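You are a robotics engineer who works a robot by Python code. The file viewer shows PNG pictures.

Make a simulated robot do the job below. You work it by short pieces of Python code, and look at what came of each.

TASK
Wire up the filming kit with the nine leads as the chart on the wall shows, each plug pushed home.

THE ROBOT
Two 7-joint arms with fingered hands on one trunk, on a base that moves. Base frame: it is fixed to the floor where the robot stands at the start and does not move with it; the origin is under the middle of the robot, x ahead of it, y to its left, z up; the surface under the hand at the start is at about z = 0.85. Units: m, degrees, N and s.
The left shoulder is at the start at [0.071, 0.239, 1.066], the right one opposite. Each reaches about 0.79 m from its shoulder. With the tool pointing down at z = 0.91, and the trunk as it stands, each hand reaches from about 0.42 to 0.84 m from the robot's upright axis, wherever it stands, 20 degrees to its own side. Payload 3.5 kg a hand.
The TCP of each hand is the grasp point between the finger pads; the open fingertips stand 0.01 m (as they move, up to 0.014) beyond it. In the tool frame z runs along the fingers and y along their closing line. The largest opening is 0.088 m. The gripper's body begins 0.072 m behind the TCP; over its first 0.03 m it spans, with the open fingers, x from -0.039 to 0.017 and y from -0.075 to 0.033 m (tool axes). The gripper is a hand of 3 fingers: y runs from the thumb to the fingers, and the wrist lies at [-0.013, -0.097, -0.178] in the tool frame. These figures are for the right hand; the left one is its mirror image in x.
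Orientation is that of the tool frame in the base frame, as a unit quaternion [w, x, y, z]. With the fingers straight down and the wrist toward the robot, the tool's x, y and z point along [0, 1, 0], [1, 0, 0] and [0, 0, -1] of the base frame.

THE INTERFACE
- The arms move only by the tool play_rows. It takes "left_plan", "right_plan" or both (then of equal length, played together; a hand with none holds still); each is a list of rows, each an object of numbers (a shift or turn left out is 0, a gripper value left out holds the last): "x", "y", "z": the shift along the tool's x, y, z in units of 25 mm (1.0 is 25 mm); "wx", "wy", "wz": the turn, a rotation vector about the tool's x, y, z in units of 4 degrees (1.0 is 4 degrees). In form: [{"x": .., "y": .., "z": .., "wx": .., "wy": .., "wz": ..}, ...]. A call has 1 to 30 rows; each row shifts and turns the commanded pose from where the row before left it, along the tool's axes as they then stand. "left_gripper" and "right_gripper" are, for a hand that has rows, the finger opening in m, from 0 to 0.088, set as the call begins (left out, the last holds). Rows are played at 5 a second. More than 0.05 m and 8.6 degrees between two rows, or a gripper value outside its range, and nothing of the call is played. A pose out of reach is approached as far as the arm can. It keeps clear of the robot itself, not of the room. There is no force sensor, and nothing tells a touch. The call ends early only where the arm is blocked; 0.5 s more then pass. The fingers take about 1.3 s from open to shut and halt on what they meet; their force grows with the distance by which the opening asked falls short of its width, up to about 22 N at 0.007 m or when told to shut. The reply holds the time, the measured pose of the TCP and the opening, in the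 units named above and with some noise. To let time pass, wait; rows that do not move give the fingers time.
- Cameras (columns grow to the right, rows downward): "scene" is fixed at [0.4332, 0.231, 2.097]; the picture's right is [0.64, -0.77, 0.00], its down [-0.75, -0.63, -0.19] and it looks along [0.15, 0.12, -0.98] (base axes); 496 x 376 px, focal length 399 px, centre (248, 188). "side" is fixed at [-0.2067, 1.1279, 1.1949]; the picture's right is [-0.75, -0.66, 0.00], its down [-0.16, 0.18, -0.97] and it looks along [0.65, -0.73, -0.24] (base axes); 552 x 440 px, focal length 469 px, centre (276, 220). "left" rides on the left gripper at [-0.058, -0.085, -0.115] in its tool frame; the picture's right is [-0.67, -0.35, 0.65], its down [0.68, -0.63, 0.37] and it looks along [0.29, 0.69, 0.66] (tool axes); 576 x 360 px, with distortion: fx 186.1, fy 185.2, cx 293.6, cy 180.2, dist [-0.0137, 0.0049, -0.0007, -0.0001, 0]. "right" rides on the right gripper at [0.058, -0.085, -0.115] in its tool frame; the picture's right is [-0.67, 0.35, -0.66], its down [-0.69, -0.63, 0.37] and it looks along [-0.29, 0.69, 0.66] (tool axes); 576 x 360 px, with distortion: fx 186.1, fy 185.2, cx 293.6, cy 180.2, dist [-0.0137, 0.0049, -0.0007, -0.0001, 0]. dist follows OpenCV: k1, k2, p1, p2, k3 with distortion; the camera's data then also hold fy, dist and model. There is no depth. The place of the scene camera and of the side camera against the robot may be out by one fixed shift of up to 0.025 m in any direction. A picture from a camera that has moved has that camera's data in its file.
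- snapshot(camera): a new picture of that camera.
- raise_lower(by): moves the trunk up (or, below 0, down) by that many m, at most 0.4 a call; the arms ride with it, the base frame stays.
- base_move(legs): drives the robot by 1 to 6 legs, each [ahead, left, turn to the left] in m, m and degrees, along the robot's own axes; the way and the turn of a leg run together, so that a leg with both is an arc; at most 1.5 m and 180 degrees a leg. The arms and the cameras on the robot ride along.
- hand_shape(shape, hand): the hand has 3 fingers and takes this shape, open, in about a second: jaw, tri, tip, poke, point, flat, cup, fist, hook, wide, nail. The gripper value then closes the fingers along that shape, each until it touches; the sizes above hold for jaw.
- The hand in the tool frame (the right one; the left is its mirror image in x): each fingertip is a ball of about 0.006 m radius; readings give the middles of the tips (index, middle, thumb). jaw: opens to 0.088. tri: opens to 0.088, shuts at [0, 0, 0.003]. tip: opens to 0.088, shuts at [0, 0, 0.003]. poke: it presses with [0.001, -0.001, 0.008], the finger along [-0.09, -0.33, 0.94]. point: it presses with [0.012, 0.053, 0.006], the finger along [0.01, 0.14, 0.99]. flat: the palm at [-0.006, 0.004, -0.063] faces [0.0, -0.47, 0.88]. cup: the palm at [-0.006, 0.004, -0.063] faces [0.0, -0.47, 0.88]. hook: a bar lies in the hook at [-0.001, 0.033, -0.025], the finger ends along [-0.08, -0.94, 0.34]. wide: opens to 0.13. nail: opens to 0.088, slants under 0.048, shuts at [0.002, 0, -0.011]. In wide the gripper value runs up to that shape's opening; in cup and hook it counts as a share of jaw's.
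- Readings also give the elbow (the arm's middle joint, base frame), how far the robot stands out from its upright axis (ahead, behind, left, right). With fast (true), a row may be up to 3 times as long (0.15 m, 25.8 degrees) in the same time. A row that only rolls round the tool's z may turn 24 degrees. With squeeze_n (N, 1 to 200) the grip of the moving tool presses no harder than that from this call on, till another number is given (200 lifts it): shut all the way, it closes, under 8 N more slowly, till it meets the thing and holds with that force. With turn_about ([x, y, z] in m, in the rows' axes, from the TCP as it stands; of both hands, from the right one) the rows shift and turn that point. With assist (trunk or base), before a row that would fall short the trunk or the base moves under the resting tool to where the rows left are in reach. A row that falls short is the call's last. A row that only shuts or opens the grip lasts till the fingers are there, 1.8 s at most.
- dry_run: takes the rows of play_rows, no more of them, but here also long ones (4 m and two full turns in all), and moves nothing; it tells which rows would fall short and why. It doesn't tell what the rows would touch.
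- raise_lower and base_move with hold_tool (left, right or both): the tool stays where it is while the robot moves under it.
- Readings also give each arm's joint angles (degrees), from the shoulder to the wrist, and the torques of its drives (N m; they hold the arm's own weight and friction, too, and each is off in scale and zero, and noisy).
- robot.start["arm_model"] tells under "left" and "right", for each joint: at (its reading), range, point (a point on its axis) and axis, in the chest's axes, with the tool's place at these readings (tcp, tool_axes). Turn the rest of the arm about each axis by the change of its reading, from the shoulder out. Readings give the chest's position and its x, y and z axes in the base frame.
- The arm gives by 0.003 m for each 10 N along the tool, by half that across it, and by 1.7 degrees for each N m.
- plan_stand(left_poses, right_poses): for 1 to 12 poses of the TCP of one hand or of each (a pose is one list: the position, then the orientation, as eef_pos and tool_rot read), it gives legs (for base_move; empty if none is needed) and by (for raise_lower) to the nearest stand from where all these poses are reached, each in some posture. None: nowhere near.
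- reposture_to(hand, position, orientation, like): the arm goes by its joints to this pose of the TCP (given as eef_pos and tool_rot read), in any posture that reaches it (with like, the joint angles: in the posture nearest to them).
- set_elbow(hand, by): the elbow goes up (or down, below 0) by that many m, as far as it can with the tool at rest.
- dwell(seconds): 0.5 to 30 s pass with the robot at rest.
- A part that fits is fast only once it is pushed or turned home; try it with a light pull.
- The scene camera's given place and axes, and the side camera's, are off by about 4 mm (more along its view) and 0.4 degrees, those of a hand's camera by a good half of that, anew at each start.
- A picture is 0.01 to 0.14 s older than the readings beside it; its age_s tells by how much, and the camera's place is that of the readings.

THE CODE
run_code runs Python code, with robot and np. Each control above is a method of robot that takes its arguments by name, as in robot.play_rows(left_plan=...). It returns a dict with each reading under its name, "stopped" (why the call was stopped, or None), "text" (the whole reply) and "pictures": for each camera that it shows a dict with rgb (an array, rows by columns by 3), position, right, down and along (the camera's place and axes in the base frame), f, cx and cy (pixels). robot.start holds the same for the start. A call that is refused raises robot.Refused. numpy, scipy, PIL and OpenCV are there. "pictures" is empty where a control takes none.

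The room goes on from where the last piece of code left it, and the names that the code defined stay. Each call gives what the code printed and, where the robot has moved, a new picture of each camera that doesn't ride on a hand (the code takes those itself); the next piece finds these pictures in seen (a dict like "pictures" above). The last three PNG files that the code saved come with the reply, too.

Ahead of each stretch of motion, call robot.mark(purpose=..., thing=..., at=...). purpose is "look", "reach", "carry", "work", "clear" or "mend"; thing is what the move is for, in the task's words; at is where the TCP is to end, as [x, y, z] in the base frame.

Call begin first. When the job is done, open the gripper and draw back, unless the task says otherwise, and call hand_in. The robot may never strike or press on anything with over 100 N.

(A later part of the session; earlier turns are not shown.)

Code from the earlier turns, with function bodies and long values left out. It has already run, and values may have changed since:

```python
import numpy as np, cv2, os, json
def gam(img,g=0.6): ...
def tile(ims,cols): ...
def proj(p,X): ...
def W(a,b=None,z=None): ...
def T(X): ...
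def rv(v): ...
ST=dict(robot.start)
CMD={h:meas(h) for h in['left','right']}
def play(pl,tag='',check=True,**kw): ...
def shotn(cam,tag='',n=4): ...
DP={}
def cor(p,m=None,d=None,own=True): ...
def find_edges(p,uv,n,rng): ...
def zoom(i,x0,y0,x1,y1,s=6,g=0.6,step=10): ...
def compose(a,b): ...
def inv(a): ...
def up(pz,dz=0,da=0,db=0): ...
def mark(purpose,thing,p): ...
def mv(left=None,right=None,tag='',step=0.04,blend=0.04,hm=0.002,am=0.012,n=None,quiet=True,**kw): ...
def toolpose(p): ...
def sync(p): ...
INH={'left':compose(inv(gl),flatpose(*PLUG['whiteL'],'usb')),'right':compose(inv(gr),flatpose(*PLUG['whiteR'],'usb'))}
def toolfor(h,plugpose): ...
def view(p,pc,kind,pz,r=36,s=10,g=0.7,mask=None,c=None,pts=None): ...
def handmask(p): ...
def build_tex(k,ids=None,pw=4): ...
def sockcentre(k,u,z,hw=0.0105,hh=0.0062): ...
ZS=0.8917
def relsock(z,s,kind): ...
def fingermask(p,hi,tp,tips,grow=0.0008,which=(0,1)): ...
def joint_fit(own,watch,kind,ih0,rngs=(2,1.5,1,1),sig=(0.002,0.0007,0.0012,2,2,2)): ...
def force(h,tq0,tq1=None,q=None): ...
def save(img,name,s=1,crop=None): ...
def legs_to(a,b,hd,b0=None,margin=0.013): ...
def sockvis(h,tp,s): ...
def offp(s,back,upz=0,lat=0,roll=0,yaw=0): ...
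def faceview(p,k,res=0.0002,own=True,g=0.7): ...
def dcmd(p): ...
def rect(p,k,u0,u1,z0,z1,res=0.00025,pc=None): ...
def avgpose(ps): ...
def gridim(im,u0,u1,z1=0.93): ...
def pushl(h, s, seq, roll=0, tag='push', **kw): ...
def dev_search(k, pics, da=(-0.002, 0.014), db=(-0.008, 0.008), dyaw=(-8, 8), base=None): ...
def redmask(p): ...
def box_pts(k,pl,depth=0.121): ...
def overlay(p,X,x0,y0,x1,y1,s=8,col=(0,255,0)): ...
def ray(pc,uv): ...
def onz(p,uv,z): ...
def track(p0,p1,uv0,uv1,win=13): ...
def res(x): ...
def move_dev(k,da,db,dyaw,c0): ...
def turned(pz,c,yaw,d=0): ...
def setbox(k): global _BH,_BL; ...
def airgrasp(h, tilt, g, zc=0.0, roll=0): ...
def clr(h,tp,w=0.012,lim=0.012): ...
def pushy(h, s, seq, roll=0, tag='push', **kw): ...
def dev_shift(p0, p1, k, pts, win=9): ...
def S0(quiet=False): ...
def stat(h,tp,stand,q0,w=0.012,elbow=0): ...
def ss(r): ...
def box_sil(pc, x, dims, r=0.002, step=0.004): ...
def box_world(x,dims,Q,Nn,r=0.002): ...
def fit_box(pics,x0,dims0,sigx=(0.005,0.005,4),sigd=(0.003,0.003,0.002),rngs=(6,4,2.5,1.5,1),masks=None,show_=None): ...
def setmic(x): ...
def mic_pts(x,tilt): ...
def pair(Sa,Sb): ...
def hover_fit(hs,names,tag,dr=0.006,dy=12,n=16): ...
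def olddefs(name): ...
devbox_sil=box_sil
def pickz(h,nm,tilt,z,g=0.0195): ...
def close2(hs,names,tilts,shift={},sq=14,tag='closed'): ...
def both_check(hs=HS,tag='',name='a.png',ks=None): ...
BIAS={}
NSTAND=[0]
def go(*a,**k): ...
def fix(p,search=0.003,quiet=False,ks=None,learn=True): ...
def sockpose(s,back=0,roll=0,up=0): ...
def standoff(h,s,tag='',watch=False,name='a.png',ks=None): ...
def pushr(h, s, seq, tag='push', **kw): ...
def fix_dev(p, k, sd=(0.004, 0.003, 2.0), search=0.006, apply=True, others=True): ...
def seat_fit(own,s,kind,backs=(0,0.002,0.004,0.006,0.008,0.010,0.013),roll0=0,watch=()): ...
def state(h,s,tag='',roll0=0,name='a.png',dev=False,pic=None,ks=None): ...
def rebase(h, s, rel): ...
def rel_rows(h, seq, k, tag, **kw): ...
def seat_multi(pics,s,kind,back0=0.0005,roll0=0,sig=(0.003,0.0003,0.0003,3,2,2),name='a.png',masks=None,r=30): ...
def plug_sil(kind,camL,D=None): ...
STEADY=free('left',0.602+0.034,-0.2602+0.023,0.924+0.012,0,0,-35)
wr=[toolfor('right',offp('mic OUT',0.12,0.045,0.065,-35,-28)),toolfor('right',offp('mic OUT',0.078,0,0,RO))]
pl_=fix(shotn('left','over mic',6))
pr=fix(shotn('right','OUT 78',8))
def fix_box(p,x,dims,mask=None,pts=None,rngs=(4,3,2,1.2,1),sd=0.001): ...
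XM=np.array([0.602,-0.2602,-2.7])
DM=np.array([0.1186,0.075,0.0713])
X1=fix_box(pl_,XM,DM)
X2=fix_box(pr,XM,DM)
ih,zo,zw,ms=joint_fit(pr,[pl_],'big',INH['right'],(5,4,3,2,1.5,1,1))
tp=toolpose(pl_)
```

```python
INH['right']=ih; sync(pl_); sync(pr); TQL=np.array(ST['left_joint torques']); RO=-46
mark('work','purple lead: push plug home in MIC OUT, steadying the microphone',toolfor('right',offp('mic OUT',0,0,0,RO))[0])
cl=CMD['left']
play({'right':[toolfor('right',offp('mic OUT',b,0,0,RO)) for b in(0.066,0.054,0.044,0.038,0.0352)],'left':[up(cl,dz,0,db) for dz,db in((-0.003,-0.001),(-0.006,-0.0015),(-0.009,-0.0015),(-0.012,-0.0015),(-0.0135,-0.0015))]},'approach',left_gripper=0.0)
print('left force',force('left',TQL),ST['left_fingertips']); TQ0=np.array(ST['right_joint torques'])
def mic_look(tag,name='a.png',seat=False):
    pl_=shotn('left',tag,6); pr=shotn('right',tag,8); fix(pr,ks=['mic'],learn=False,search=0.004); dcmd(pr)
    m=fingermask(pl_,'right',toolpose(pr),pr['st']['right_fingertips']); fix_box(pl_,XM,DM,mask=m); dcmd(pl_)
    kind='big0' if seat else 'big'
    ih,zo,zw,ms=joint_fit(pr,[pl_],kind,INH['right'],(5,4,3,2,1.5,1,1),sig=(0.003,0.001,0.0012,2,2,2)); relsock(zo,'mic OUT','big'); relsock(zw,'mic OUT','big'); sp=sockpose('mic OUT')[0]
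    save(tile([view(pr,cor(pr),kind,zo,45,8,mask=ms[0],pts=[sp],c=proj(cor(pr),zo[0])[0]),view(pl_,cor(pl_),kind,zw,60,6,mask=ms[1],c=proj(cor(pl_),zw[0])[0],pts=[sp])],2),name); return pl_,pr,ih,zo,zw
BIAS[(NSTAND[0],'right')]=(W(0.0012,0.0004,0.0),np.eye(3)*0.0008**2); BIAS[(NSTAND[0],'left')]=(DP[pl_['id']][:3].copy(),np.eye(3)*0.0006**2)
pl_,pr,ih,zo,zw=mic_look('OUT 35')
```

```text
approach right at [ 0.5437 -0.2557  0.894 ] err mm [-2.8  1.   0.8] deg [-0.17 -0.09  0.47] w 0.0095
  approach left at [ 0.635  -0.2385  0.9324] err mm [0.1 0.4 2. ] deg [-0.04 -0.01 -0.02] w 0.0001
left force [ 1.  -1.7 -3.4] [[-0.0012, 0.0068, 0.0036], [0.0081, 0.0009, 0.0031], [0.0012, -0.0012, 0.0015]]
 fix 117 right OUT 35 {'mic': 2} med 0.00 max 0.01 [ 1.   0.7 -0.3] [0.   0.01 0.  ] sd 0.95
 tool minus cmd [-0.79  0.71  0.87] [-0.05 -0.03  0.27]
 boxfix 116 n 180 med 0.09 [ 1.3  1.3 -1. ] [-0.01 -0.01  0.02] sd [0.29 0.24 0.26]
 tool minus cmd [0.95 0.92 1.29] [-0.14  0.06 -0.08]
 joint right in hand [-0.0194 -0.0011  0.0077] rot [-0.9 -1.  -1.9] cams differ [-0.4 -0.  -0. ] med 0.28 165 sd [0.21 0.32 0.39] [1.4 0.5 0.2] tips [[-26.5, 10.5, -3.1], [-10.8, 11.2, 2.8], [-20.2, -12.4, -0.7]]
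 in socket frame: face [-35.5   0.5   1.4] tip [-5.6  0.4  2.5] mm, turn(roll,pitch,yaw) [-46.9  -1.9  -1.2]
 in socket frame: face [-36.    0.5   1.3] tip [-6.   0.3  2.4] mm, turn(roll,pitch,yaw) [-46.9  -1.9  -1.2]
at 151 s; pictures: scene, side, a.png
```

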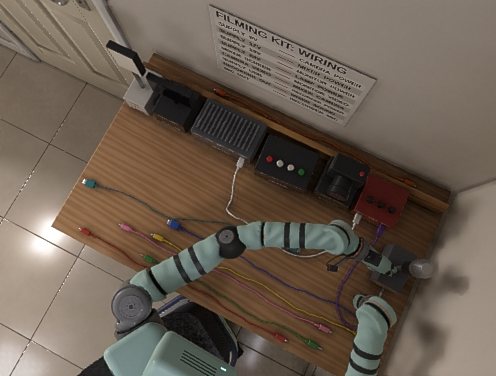

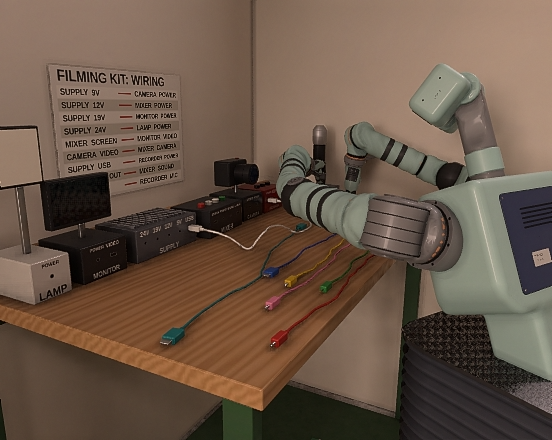

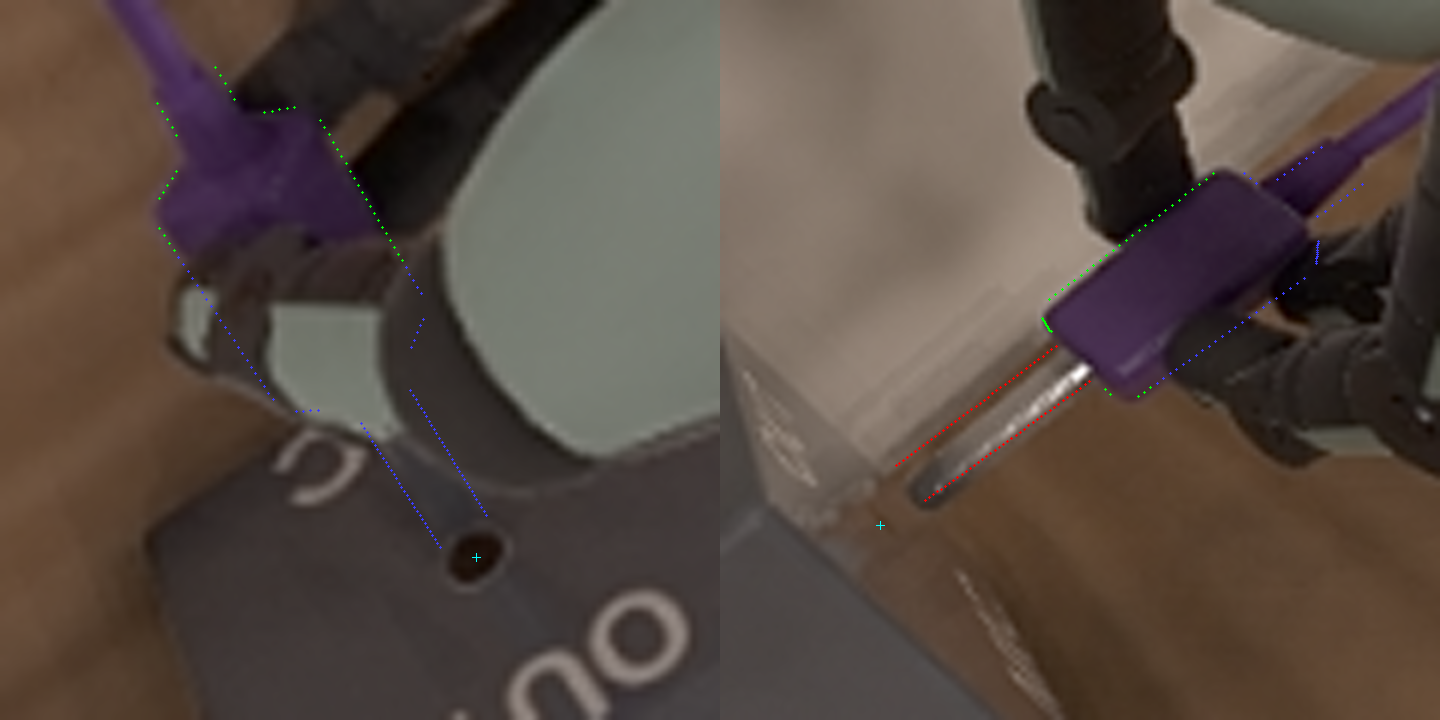

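```python
ih,zo,zw,ms=joint_fit(pr,[pl_],'big0',INH['right'],(3,2,1.5,1,1),sig=(0.003,0.001,0.0012,2,2,2)); relsock(zo,'mic OUT','big'); relsock(zw,'mic OUT','big')
ih2,zo,zw,ms=joint_fit(pr,[pl_],'big',ih,(1,1,0.8),sig=(0.003,0.001,0.0012,2,2,2)); relsock(zo,'mic OUT','big'); relsock(zw,'mic OUT','big'); sp=sockpose('mic OUT')[0]
save(tile([view(pr,cor(pr),'big',zo,45,8,mask=ms[0],pts=[sp],c=proj(cor(pr),zo[0])[0]),view(pl_,cor(pl_),'big',zw,60,6,mask=ms[1],c=proj(cor(pl_),zw[0])[0],pts=[sp]),zoom(pr,330,260,450,360,6,0.7)],2),'b.png')
tp=toolpose(pl_); print('left tips',[np.round(T(tp[0]+tp[1]@np.array(t)),4) for t in ST['left_fingertips']])
```

```text
joint right in hand [-0.0191 -0.0006  0.0083] rot [-1.3  1.   0.2] cams differ [-0.4  0.1 -0.2] med 0.14 96 sd [0.22 0.33 0.4 ] [1.5 0.6 0.5] tips [[-25.8, 10.9, -3.3], [-10.3, 10.9, 3.1], [-20.4, -12.2, -0.9]]
 in socket frame: face [-35.7   0.5   0.5] tip [-5.7  0.3  0.1] mm, turn(roll,pitch,yaw) [-47.3   0.8   0. ]
 in socket frame: face [-36.1   0.5   0.3] tip [-6.1  0.4 -0.1] mm, turn(roll,pitch,yaw) [-47.3   0.8   0. ]
 joint right in hand [-0.0191 -0.0006  0.0084] rot [-1.   0.1 -0.2] cams differ [-0.4 -0.  -0.1] med 0.1 166 sd [0.22 0.32 0.39] [1.2 0.5 0.2] tips [[-25.8, 10.9, -3.1], [-10.4, 10.9, 3.4], [-20.4, -12.2, -1.1]]
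 in socket frame: face [-35.7   0.4   0.5] tip [-5.7  0.1  0.1] mm, turn(roll,pitch,yaw) [-48.3   0.9  -0.2]
 in socket frame: face [-36.1   0.4   0.4] tip [-6.1  0.1 -0. ] mm, turn(roll,pitch,yaw) [-48.3   0.9  -0.2]
left tips [array([ 0.6347, -0.2456,  0.9326]), array([ 0.6439, -0.2404,  0.9296]), array([ 0.637 , -0.2378,  0.9298])]
at 151 s; pictures: b.png
```

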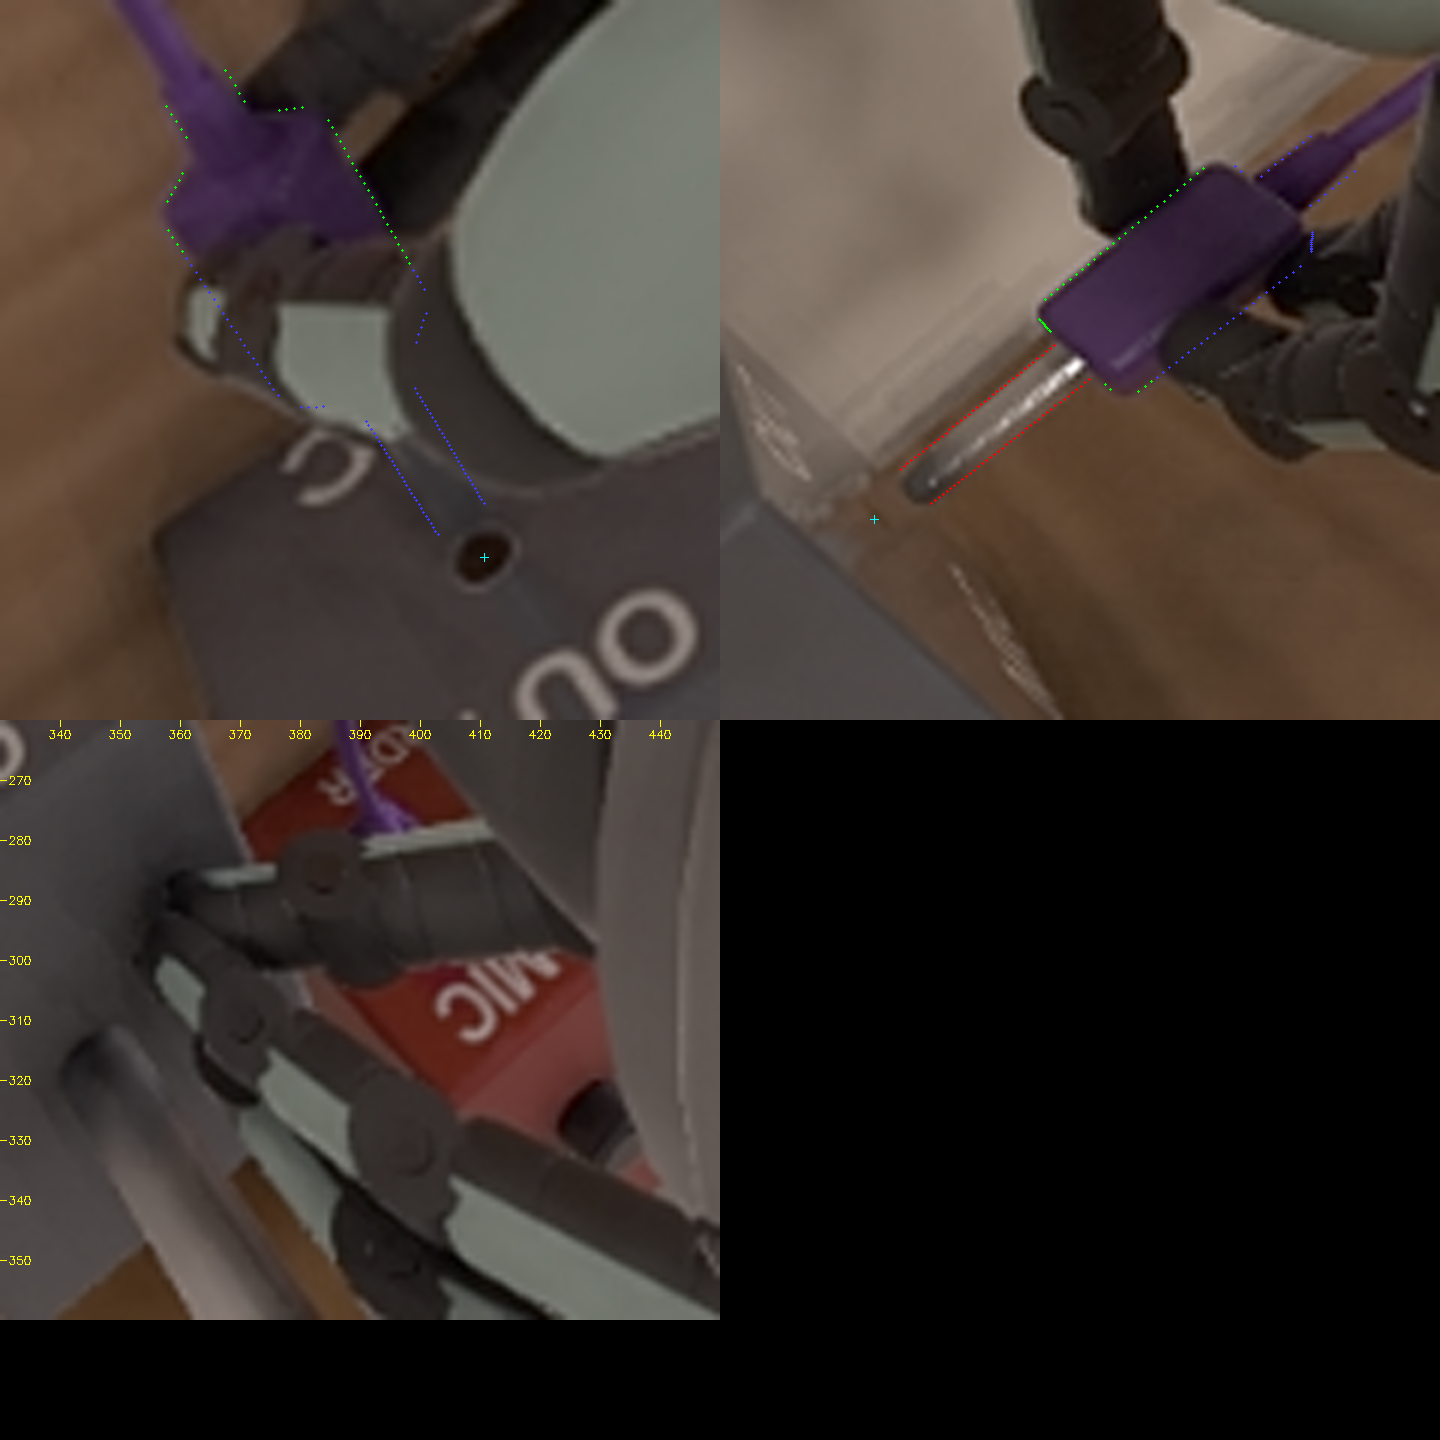

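```python
INH['right']=compose(inv(CMD['right']),zo); RO=-47.5; cl=CMD['left']
seq=[(33,0,0),(30,0,0),(27,0,0),(23,0,0),(18,0,0),(13,0,0)]
play({'right':[toolfor('right',offp('mic OUT',b/1000,u/1000,l/1000,RO)) for b,l,u in seq],'left':[up(cl,-dz,0,0.3*dz) for dz in(0.001,0.002,0.003,0.0045,0.006,0.007)]},'feed')
print('left force',force('left',TQL),ST['left_fingertips'],'right force',force('right',TQ0))
INH['right']=ih2
def mic_look(tag,name='a.png'):
    global XM
    pl_=shotn('left',tag,6); pr=shotn('right',tag,8); fix(pr,ks=['mic'],learn=False,search=0.006); dcmd(pr)
    m=fingermask(pl_,'right',toolpose(pr),pr['st']['right_fingertips']); fix_box(pl_,XM,DM,mask=m,sd=0.002); dcmd(pl_)
    ih,zo,zw,ms=joint_fit(pr,[pl_],'big0',INH['right'],(5,4,3,2,1.5,1,1),sig=(0.003,0.001,0.0012,2,2,2)); relsock(zo,'mic OUT','big'); rel=relsock(zw,'mic OUT','big'); sp=sockpose('mic OUT')[0]
    save(tile([view(pr,cor(pr),'big0',zo,45,8,mask=ms[0],pts=[sp],c=proj(cor(pr),zo[0])[0]),view(pl_,cor(pl_),'big0',zw,60,6,mask=ms[1],c=proj(cor(pl_),zw[0])[0],pts=[sp])],2),name); return pl_,pr,ih,zo,zw,rel
pl_,pr,ih,zo,zw,rel=mic_look('OUT 13')
```

```text
feed right at [ 0.5655 -0.2568  0.8927] err mm [-3.7  1.5  0.3] deg [ 0.06 -0.    0.31] w 0.009
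  feed left at [ 0.6355 -0.2355  0.9295] err mm [0.6 1.2 6.1] deg [-0.51  0.05 -0.03] w 0.0001
left force [-1.1  0.6 -9.4] [[-0.0055, 0.0069, 0.0041], [0.0088, 0.0026, 0.0035], [0.0004, 0.0027, 0.0011]] right force [ 2.4 -0.   0.4]
 fix 119 no labels seen
 tool minus cmd [-2.43  0.32  1.74] [0.01 0.08 0.22]
 boxfix 118 n 177 med 0.08 [ 0.8  1.4 -1.7] [ 0.01  0.   -0.  ] sd [0.32 0.26 0.28]
 tool minus cmd [0.45 1.26 5.91] [-0.39 -0.06 -0.09]
 joint right in hand [-0.0181 -0.0002  0.0085] rot [-0.7  0.2  1.3] cams differ [-0.1 -0.  -0.1] med 0.14 86 sd [0.25 0.35 0.4 ] [1.4 0.7 0.7] tips [[-24.7, 11.1, -2.7], [-10.6, 10.0, 3.1], [-20.2, -11.7, -1.4]]
 in socket frame: face [-15.5  -0.4   0.3] tip [14.5 -0.1 -0.4] mm, turn(roll,pitch,yaw) [-48.1   0.9   1.2]
 in socket frame: face [-15.7  -0.5   0.2] tip [14.3 -0.1 -0.5] mm, turn(roll,pitch,yaw) [-48.1   0.9   1.2]
at 152 s; pictures: scene, side, a.png
```

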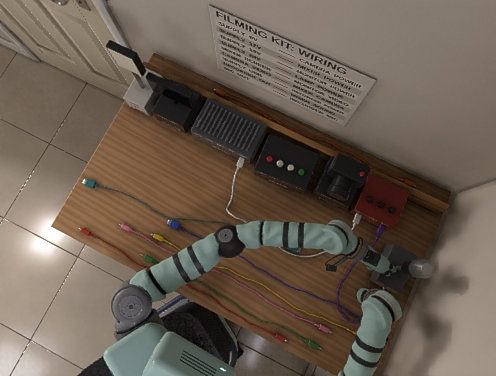

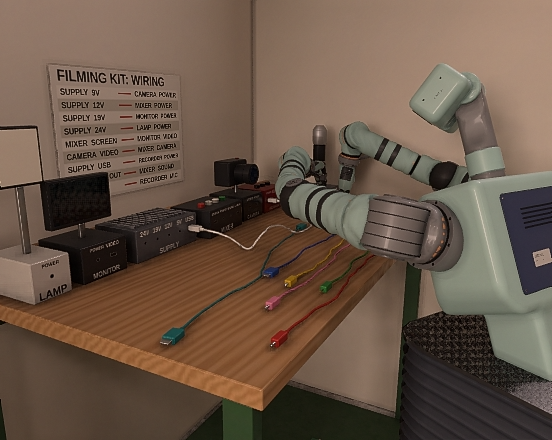

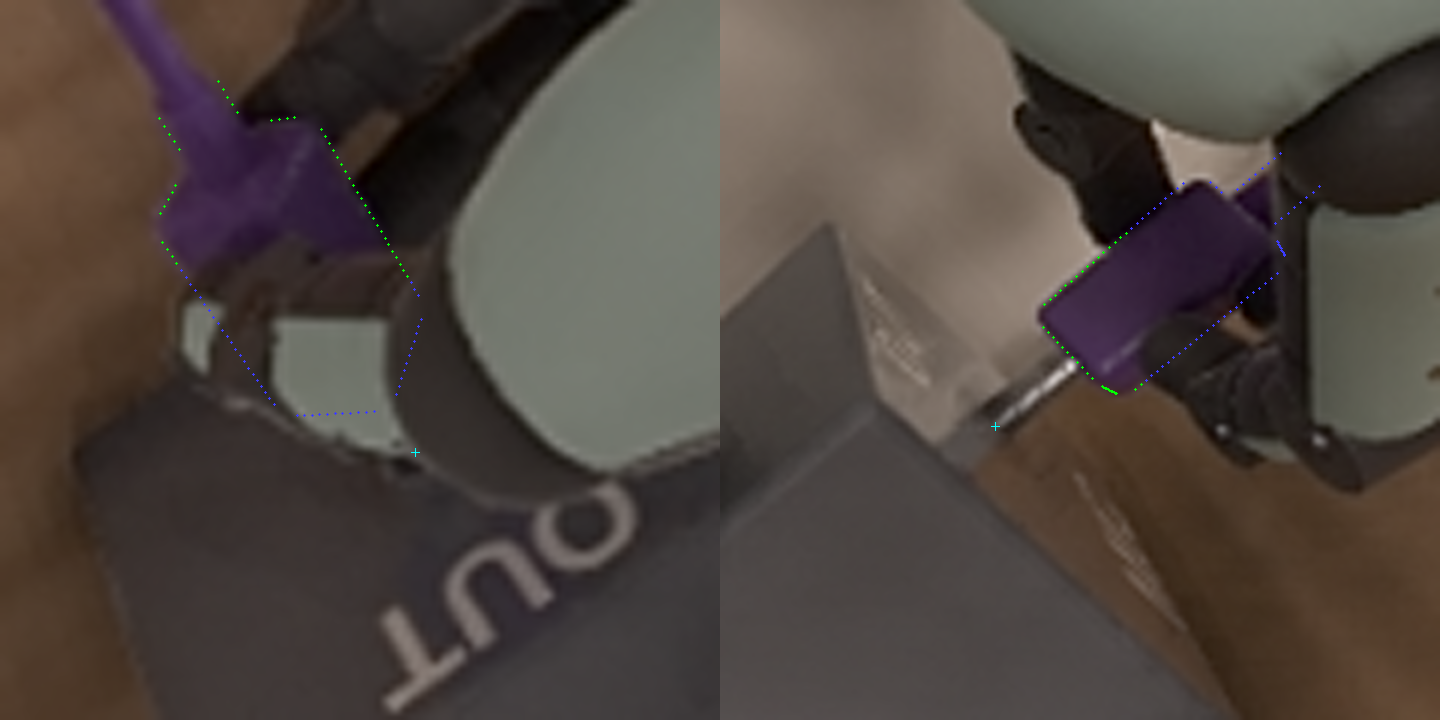

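```python
INH['right']=compose(inv(CMD['right']),compose(sockpose('mic OUT'),(np.array([rel[0][0],0,0]),rv([RO,0,0])))); cl=CMD['left']
seq=[(12,-0.5,-0.5),(8,-1,-1),(4,-1.3,-1.4),(0,-1.4,-1.5),(-4,-1.5,-1.6)]
play({'right':[toolfor('right',offp('mic OUT',b/1000,u/1000,l/1000,RO)) for b,l,u in seq],'left':[up(cl,-dz,0,0.2*dz) for dz in(0.002,0.0035,0.004,0.004,0.004)]},'push',squeeze_n=17,right_gripper=0.0)
print('left force',force('left',TQL),ST['left_fingertips'],'right force',force('right',TQ0))
INH['right']=(ih[0]-ih[1][:,0]*0.002,ih[1])
pl_,pr,ih,zo,zw,rel=mic_look('OUT pushed','b.png')
```

```text
push right at [ 0.581  -0.258   0.8928] err mm [-7.7  2.7  2. ] deg [-0.08  0.25  0.33] w 0.0089
  push left at [ 0.6342 -0.2353  0.9285] err mm [-0.7  0.6  9.1] deg [-0.68 -0.19 -0.06] w 0.0001
left force [ -4.4   1.3 -15.4] [[-0.0055, 0.0069, 0.0041], [0.0087, 0.0052, 0.0044], [0.001, 0.0031, 0.0006]] right force [10.6 -1.5 -0.2]
 fix 121 no labels seen
 tool minus cmd [-5.59  2.49  2.77] [0.04 0.24 0.24]
 boxfix 120 n 147 med 0.10 [ 1.   1.  -0.8] [-0.01  0.   -0.  ] sd [0.3  0.26 0.29]
 tool minus cmd [0.08 2.17 8.99] [-0.66 -0.2   0.1 ]
 joint right in hand [-0.0161 -0.0003  0.0075] rot [1.  0.1 0.1] cams differ [0.2 0.  0.1] med 0.14 68 sd [0.34 0.37 0.41] [1.7 1.1 1.2] tips [[-22.9, 10.3, -3.6], [-8.3, 9.5, 2.4], [-19.2, -11.6, -1.7]]
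 in socket frame: face [-1.3  0.1  0.1] tip [28.6  0.5 -0.8] mm, turn(roll,pitch,yaw) [-47.1   1.2   1.3]
 in socket frame: face [-1.1  0.2  0.1] tip [28.9  0.5 -0.7] mm, turn(roll,pitch,yaw) [-47.1   1.2   1.3]
at 154 s; pictures: scene, side, b.png
```

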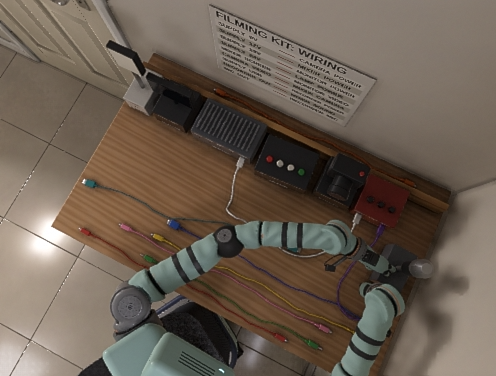

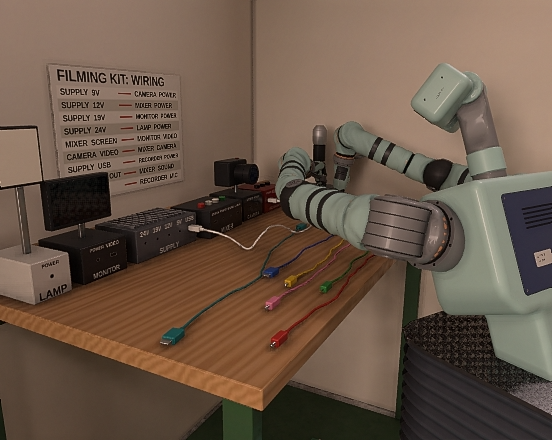

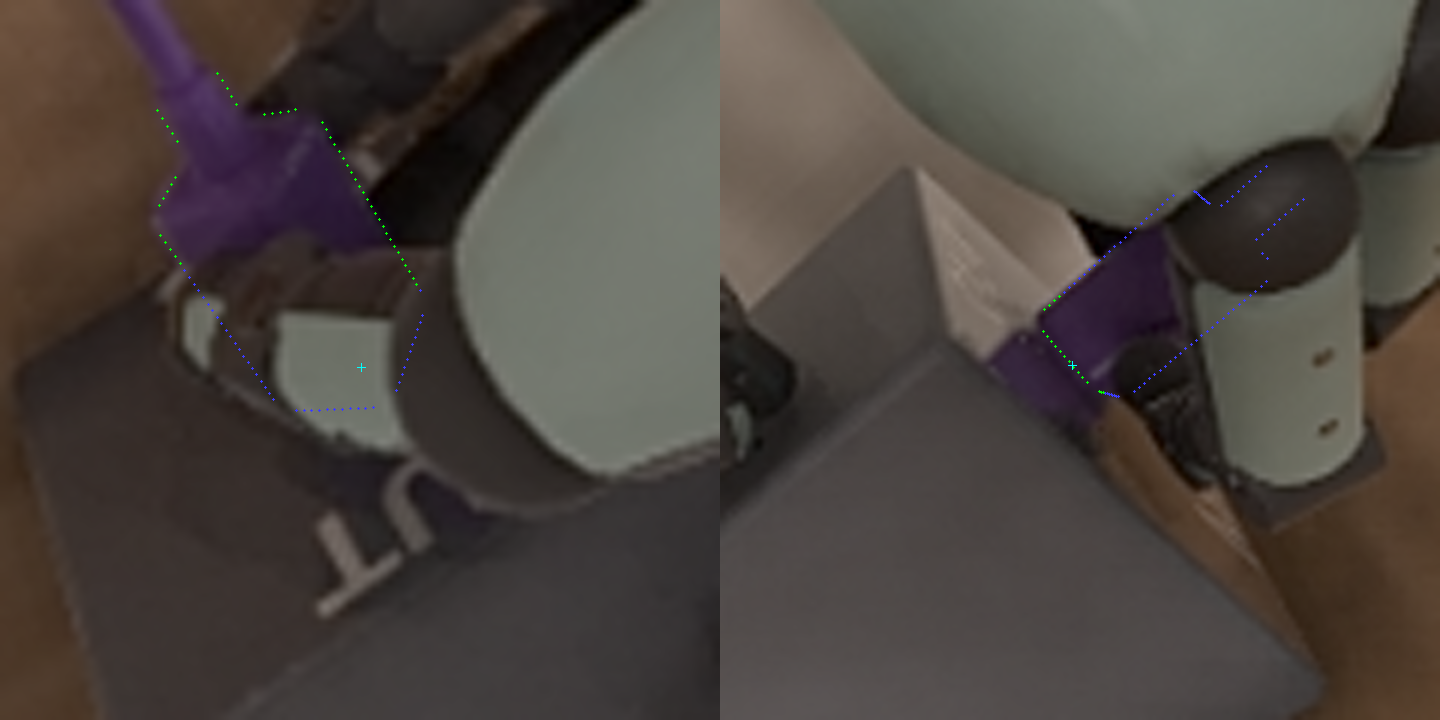

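```python
pl0=pl_
pushy('right','mic OUT',[(-6.5,-1.8,-1.9,0),(-8.5,-2.1,-2.2,0)],RO)
print('left force',force('left',TQL),'right force',force('right',TQ0))
INH['right']=ih
pl_,pr,ih,zo,zw,rel=mic_look('OUT pushed','a.png')
c=proj(cor(pl_),sockpose('mic OUT')[0])[0].astype(int)
save(tile([zoom(p,c[0]-22,c[1]-22,c[0]+22,c[1]+22,16,0.6) for p in(pl0,pl_)],2),'b.png')
```

```text
push right at [ 0.5853 -0.2588  0.8937] err mm [-7.3  1.9  2.4] deg [0.11 0.3  0.46] w 0.009
left force [ -5.2   0.7 -14.6] right force [13.8 -2.8  0.8]
 fix 123 no labels seen
 tool minus cmd [-4.11  3.09  2.96] [-0.02  0.4   0.37]
 boxfix 122 n 140 med 0.10 [ 1.   1.1 -0.7] [-0.01  0.    0.  ] sd [0.32 0.26 0.29]
 tool minus cmd [0.01 2.18 9.  ] [-0.63 -0.22  0.12]
 joint right in hand [-0.012  -0.0003  0.0061] rot [0.8 0.4 0.3] cams differ [-0.  -0.1  0.2] med 0.21 63 sd [0.33 0.53 0.54] [1.7 1.1 1.2] tips [[-18.8, 11.4, -3.9], [-2.8, 10.9, 2.9], [-16.3, -10.5, -2.5]]
 in socket frame: face [-0.3  0.9  1. ] tip [29.7  1.   0.5] mm, turn(roll,pitch,yaw) [-45.7   0.9   0.7]
 in socket frame: face [-0.3  0.8  1.2] tip [29.7  0.9  0.6] mm, turn(roll,pitch,yaw) [-45.7   0.9   0.7]
at 154 s; pictures: scene, side, a.png, b.png
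```

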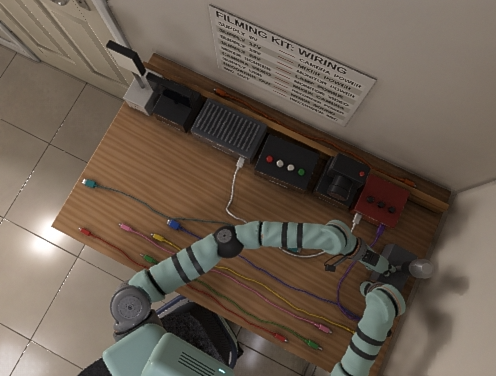

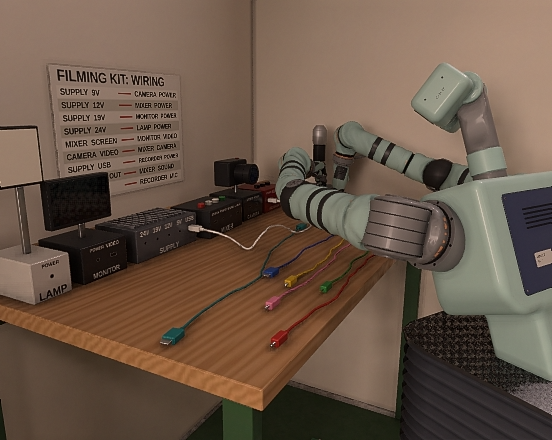

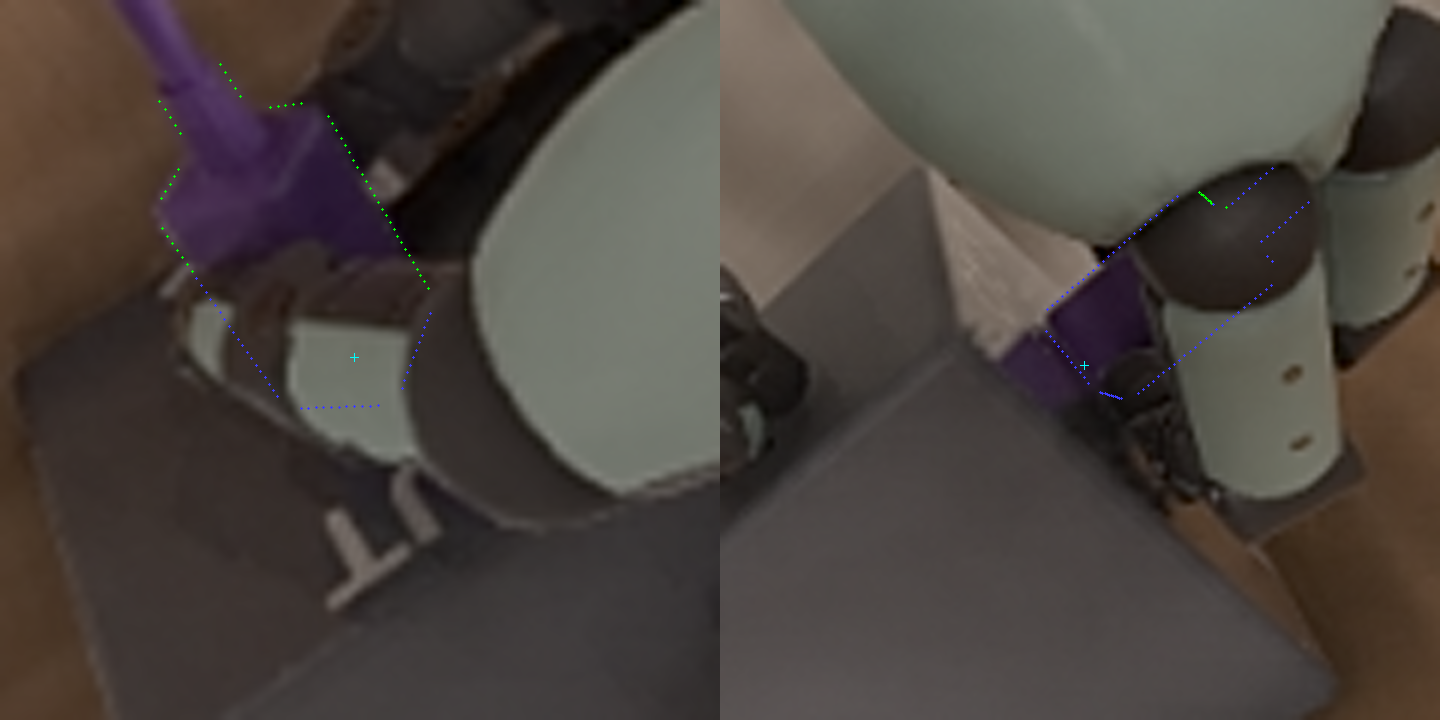

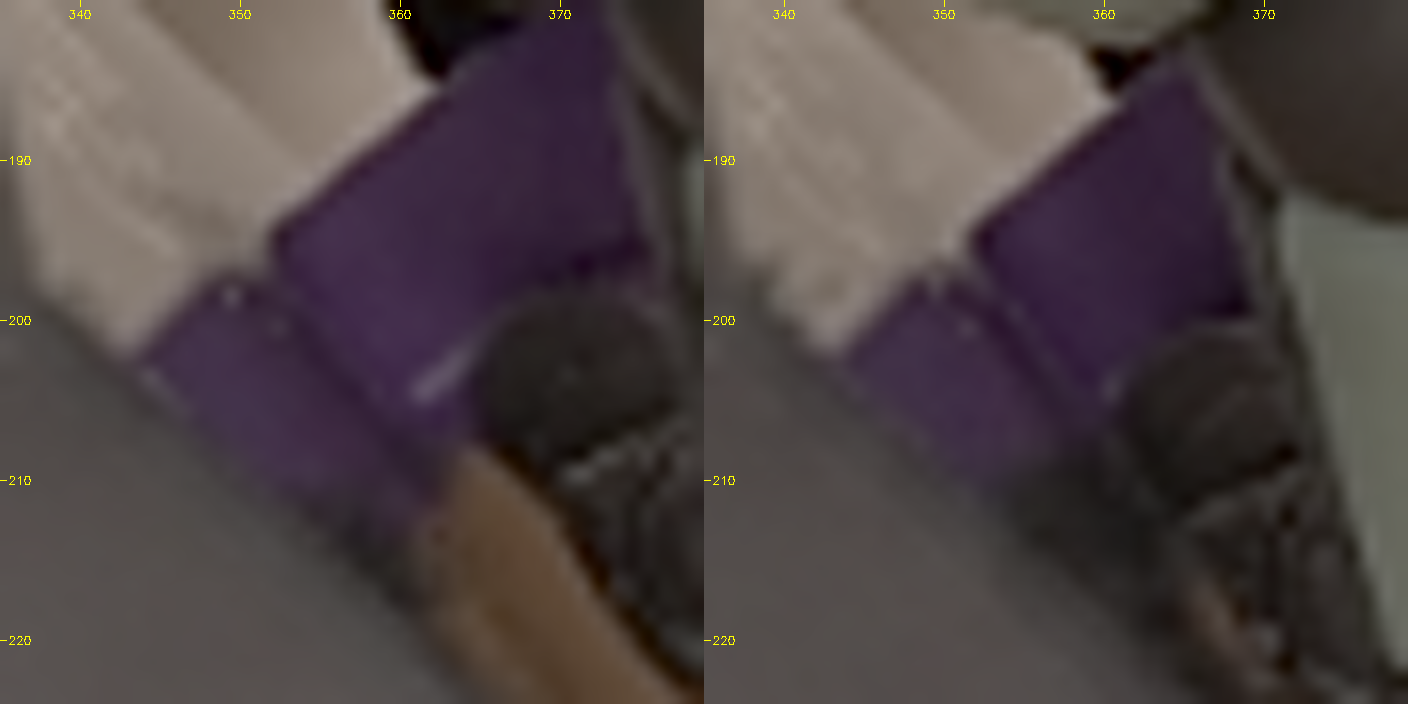

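```python
pl1=pl_
rel_rows('right',[(-5,1.2,1.2),(-10,2.4,2.4),(-14,3.4,3.4),(-18,4.3,4.3),(-21,4.6,4.6)],'mic','pull')
print('left force',force('left',TQL),'right force',force('right',TQ0))
INH['right']=(ih[0]+ih[1][:,0]*0.007,ih[1])
pl_,pr,ih,zo,zw,rel=mic_look('OUT pulled','a.png')
save(tile([zoom(p,c[0]-22,c[1]-22,c[0]+22,c[1]+22,16,0.6) for p in(pl1,pl_)],2),'b.png')
```

```text
pull right at [ 0.5672 -0.2522  0.8957] err mm [-4.6  2.9 -0.2] deg [-0.04 -0.06  0.47] w 0.0078
left force [ -0.   -1.5 -16. ] right force [-2.   1.5 -1. ]
 fix 125 no labels seen
 tool minus cmd [-1.67  0.78  2.52] [-0.12 -0.    0.46]
 boxfix 124 n 167 med 0.08 [-0.   1.8 -0.5] [ 0.01 -0.02 -0.01] sd [0.35 0.27 0.29]
 tool minus cmd [-0.41  2.64  9.24] [-0.67 -0.12 -0.07]
 joint right in hand [-0.019   0.0028  0.0107] rot [-2.2 -4.2  0.7] cams differ [ 0.1  0.4 -0.9] med 0.19 67 sd [0.33 0.39 0.49] [1.8 1.1 1. ] tips [[-27.4, 0.2, 1.8], [-11.5, 7.0, 4.3], [-21.5, -11.1, 2.8]]
 in socket frame: face [-10.7   4.3   1.6] tip [19.2  6.4  2.4] mm, turn(roll,pitch,yaw) [-48.   -3.2   2.9]
 in socket frame: face [-10.6   4.7   0.7] tip [19.3  6.7  1.6] mm, turn(roll,pitch,yaw) [-48.   -3.2   2.9]
at 156 s; pictures: scene, side, a.png, b.png
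```

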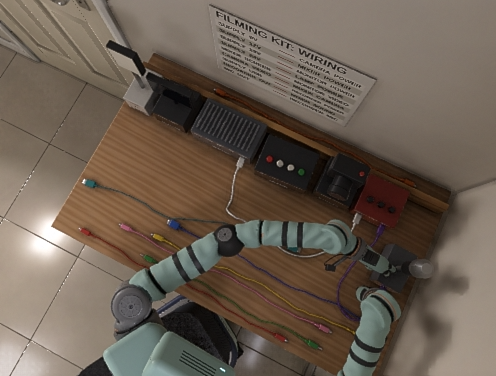

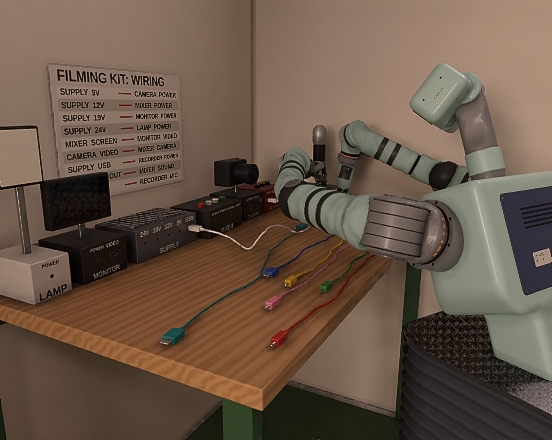

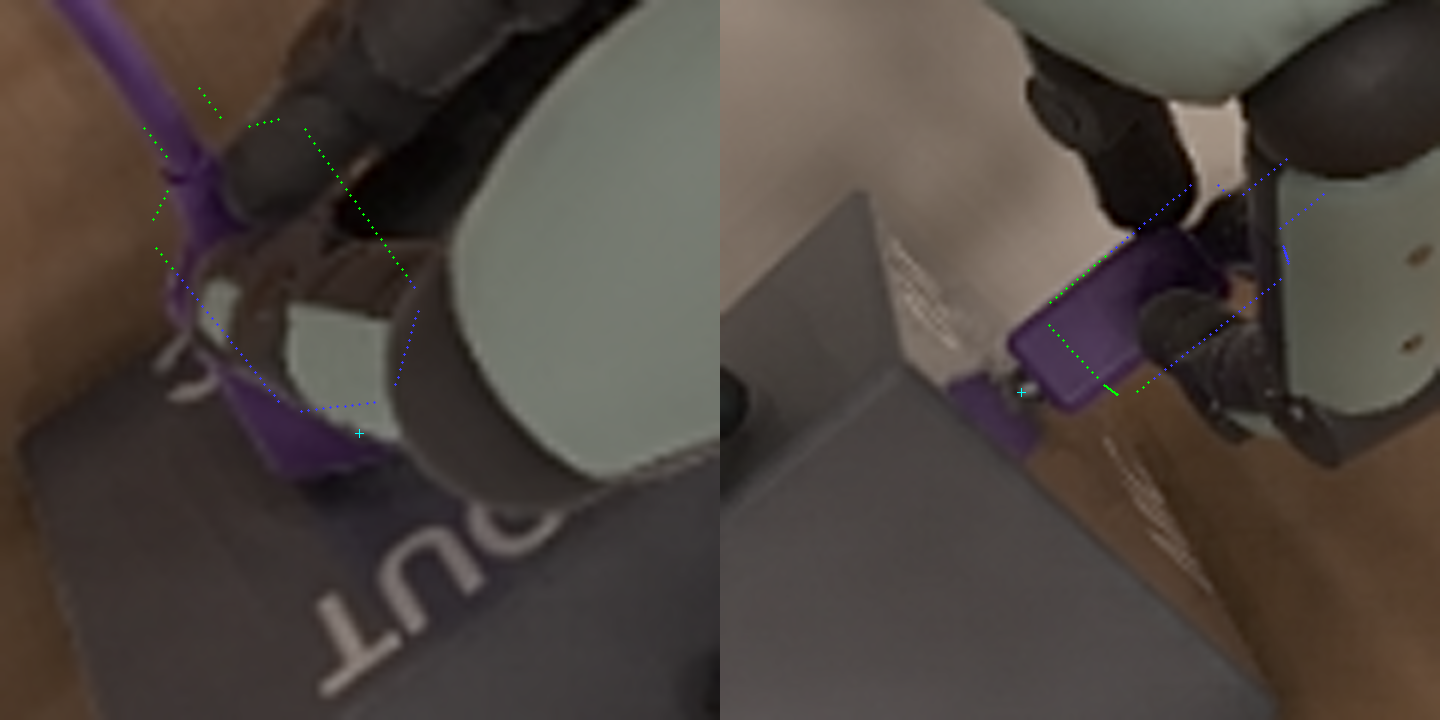

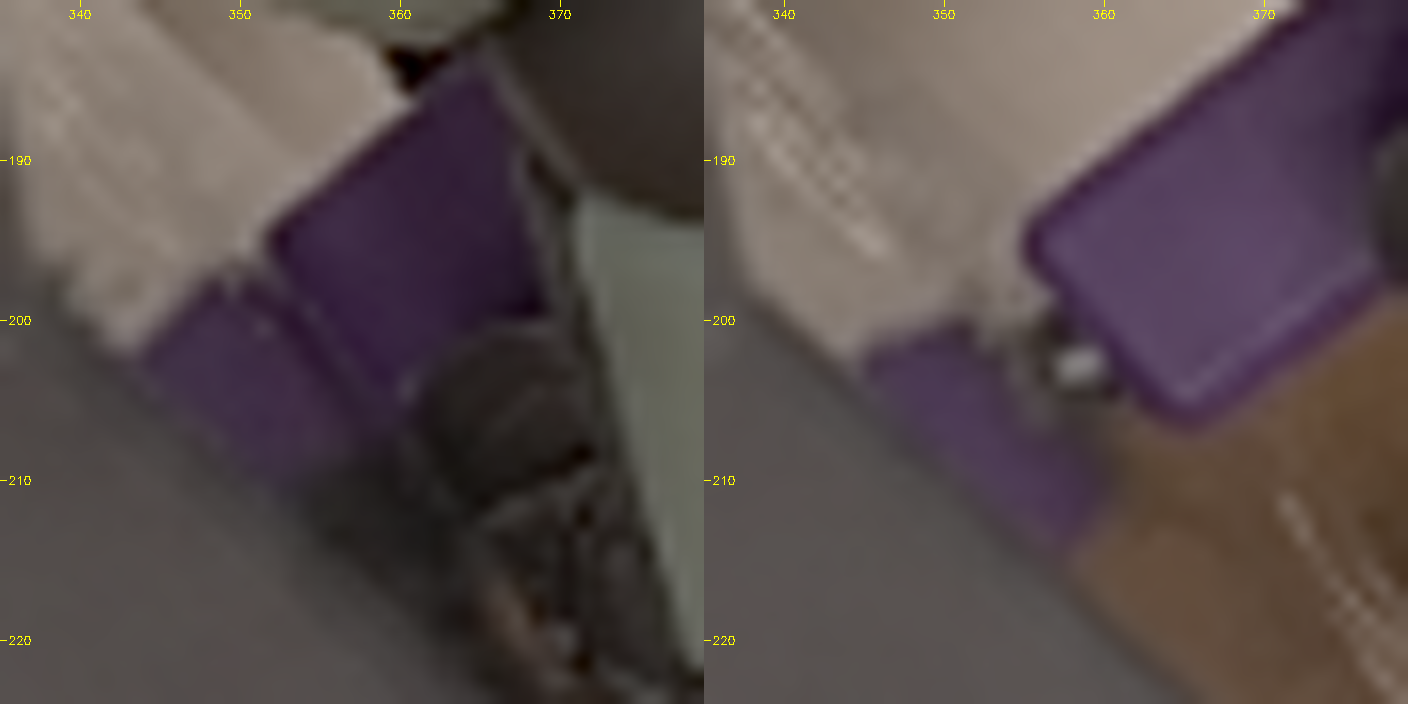

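```python
pl2=pl_
rel_rows('right',[(2,-1.8,-1.8),(6,-3,-3),(10,-4,-4),(14,-4.8,-4.8)],'mic','press')
print('left force',force('left',TQL),'right force',force('right',TQ0),ST['right_fingertips'])
pl_=shotn('left','OUT pressed',6); pr=shotn('right','OUT pressed',6); DP[pl_['id']]=DP[pl1['id']].copy()
save(tile([zoom(p,c[0]-22,c[1]-22,c[0]+22,c[1]+22,16,0.6) for p in(pl1,pl_)]+[zoom(pr,250,170,350,270,7,0.6),zoom(pl_,310,130,430,250,6,0.6)],2),'b.png')
```

```text
press right at [ 0.5749 -0.2546  0.8972] err mm [-10.7   6.    6.1] deg [-0.23  0.12  0.24] w 0.005
left force [ -5.1  -0.4 -12.4] right force [22.  -5.  -6.6] [[0.007, 0.0031, 0.0017], [-0.0088, 0.0094, 0.0036], [0.0058, -0.0052, 0.001]]
at 157 s; pictures: scene, side, b.png
```

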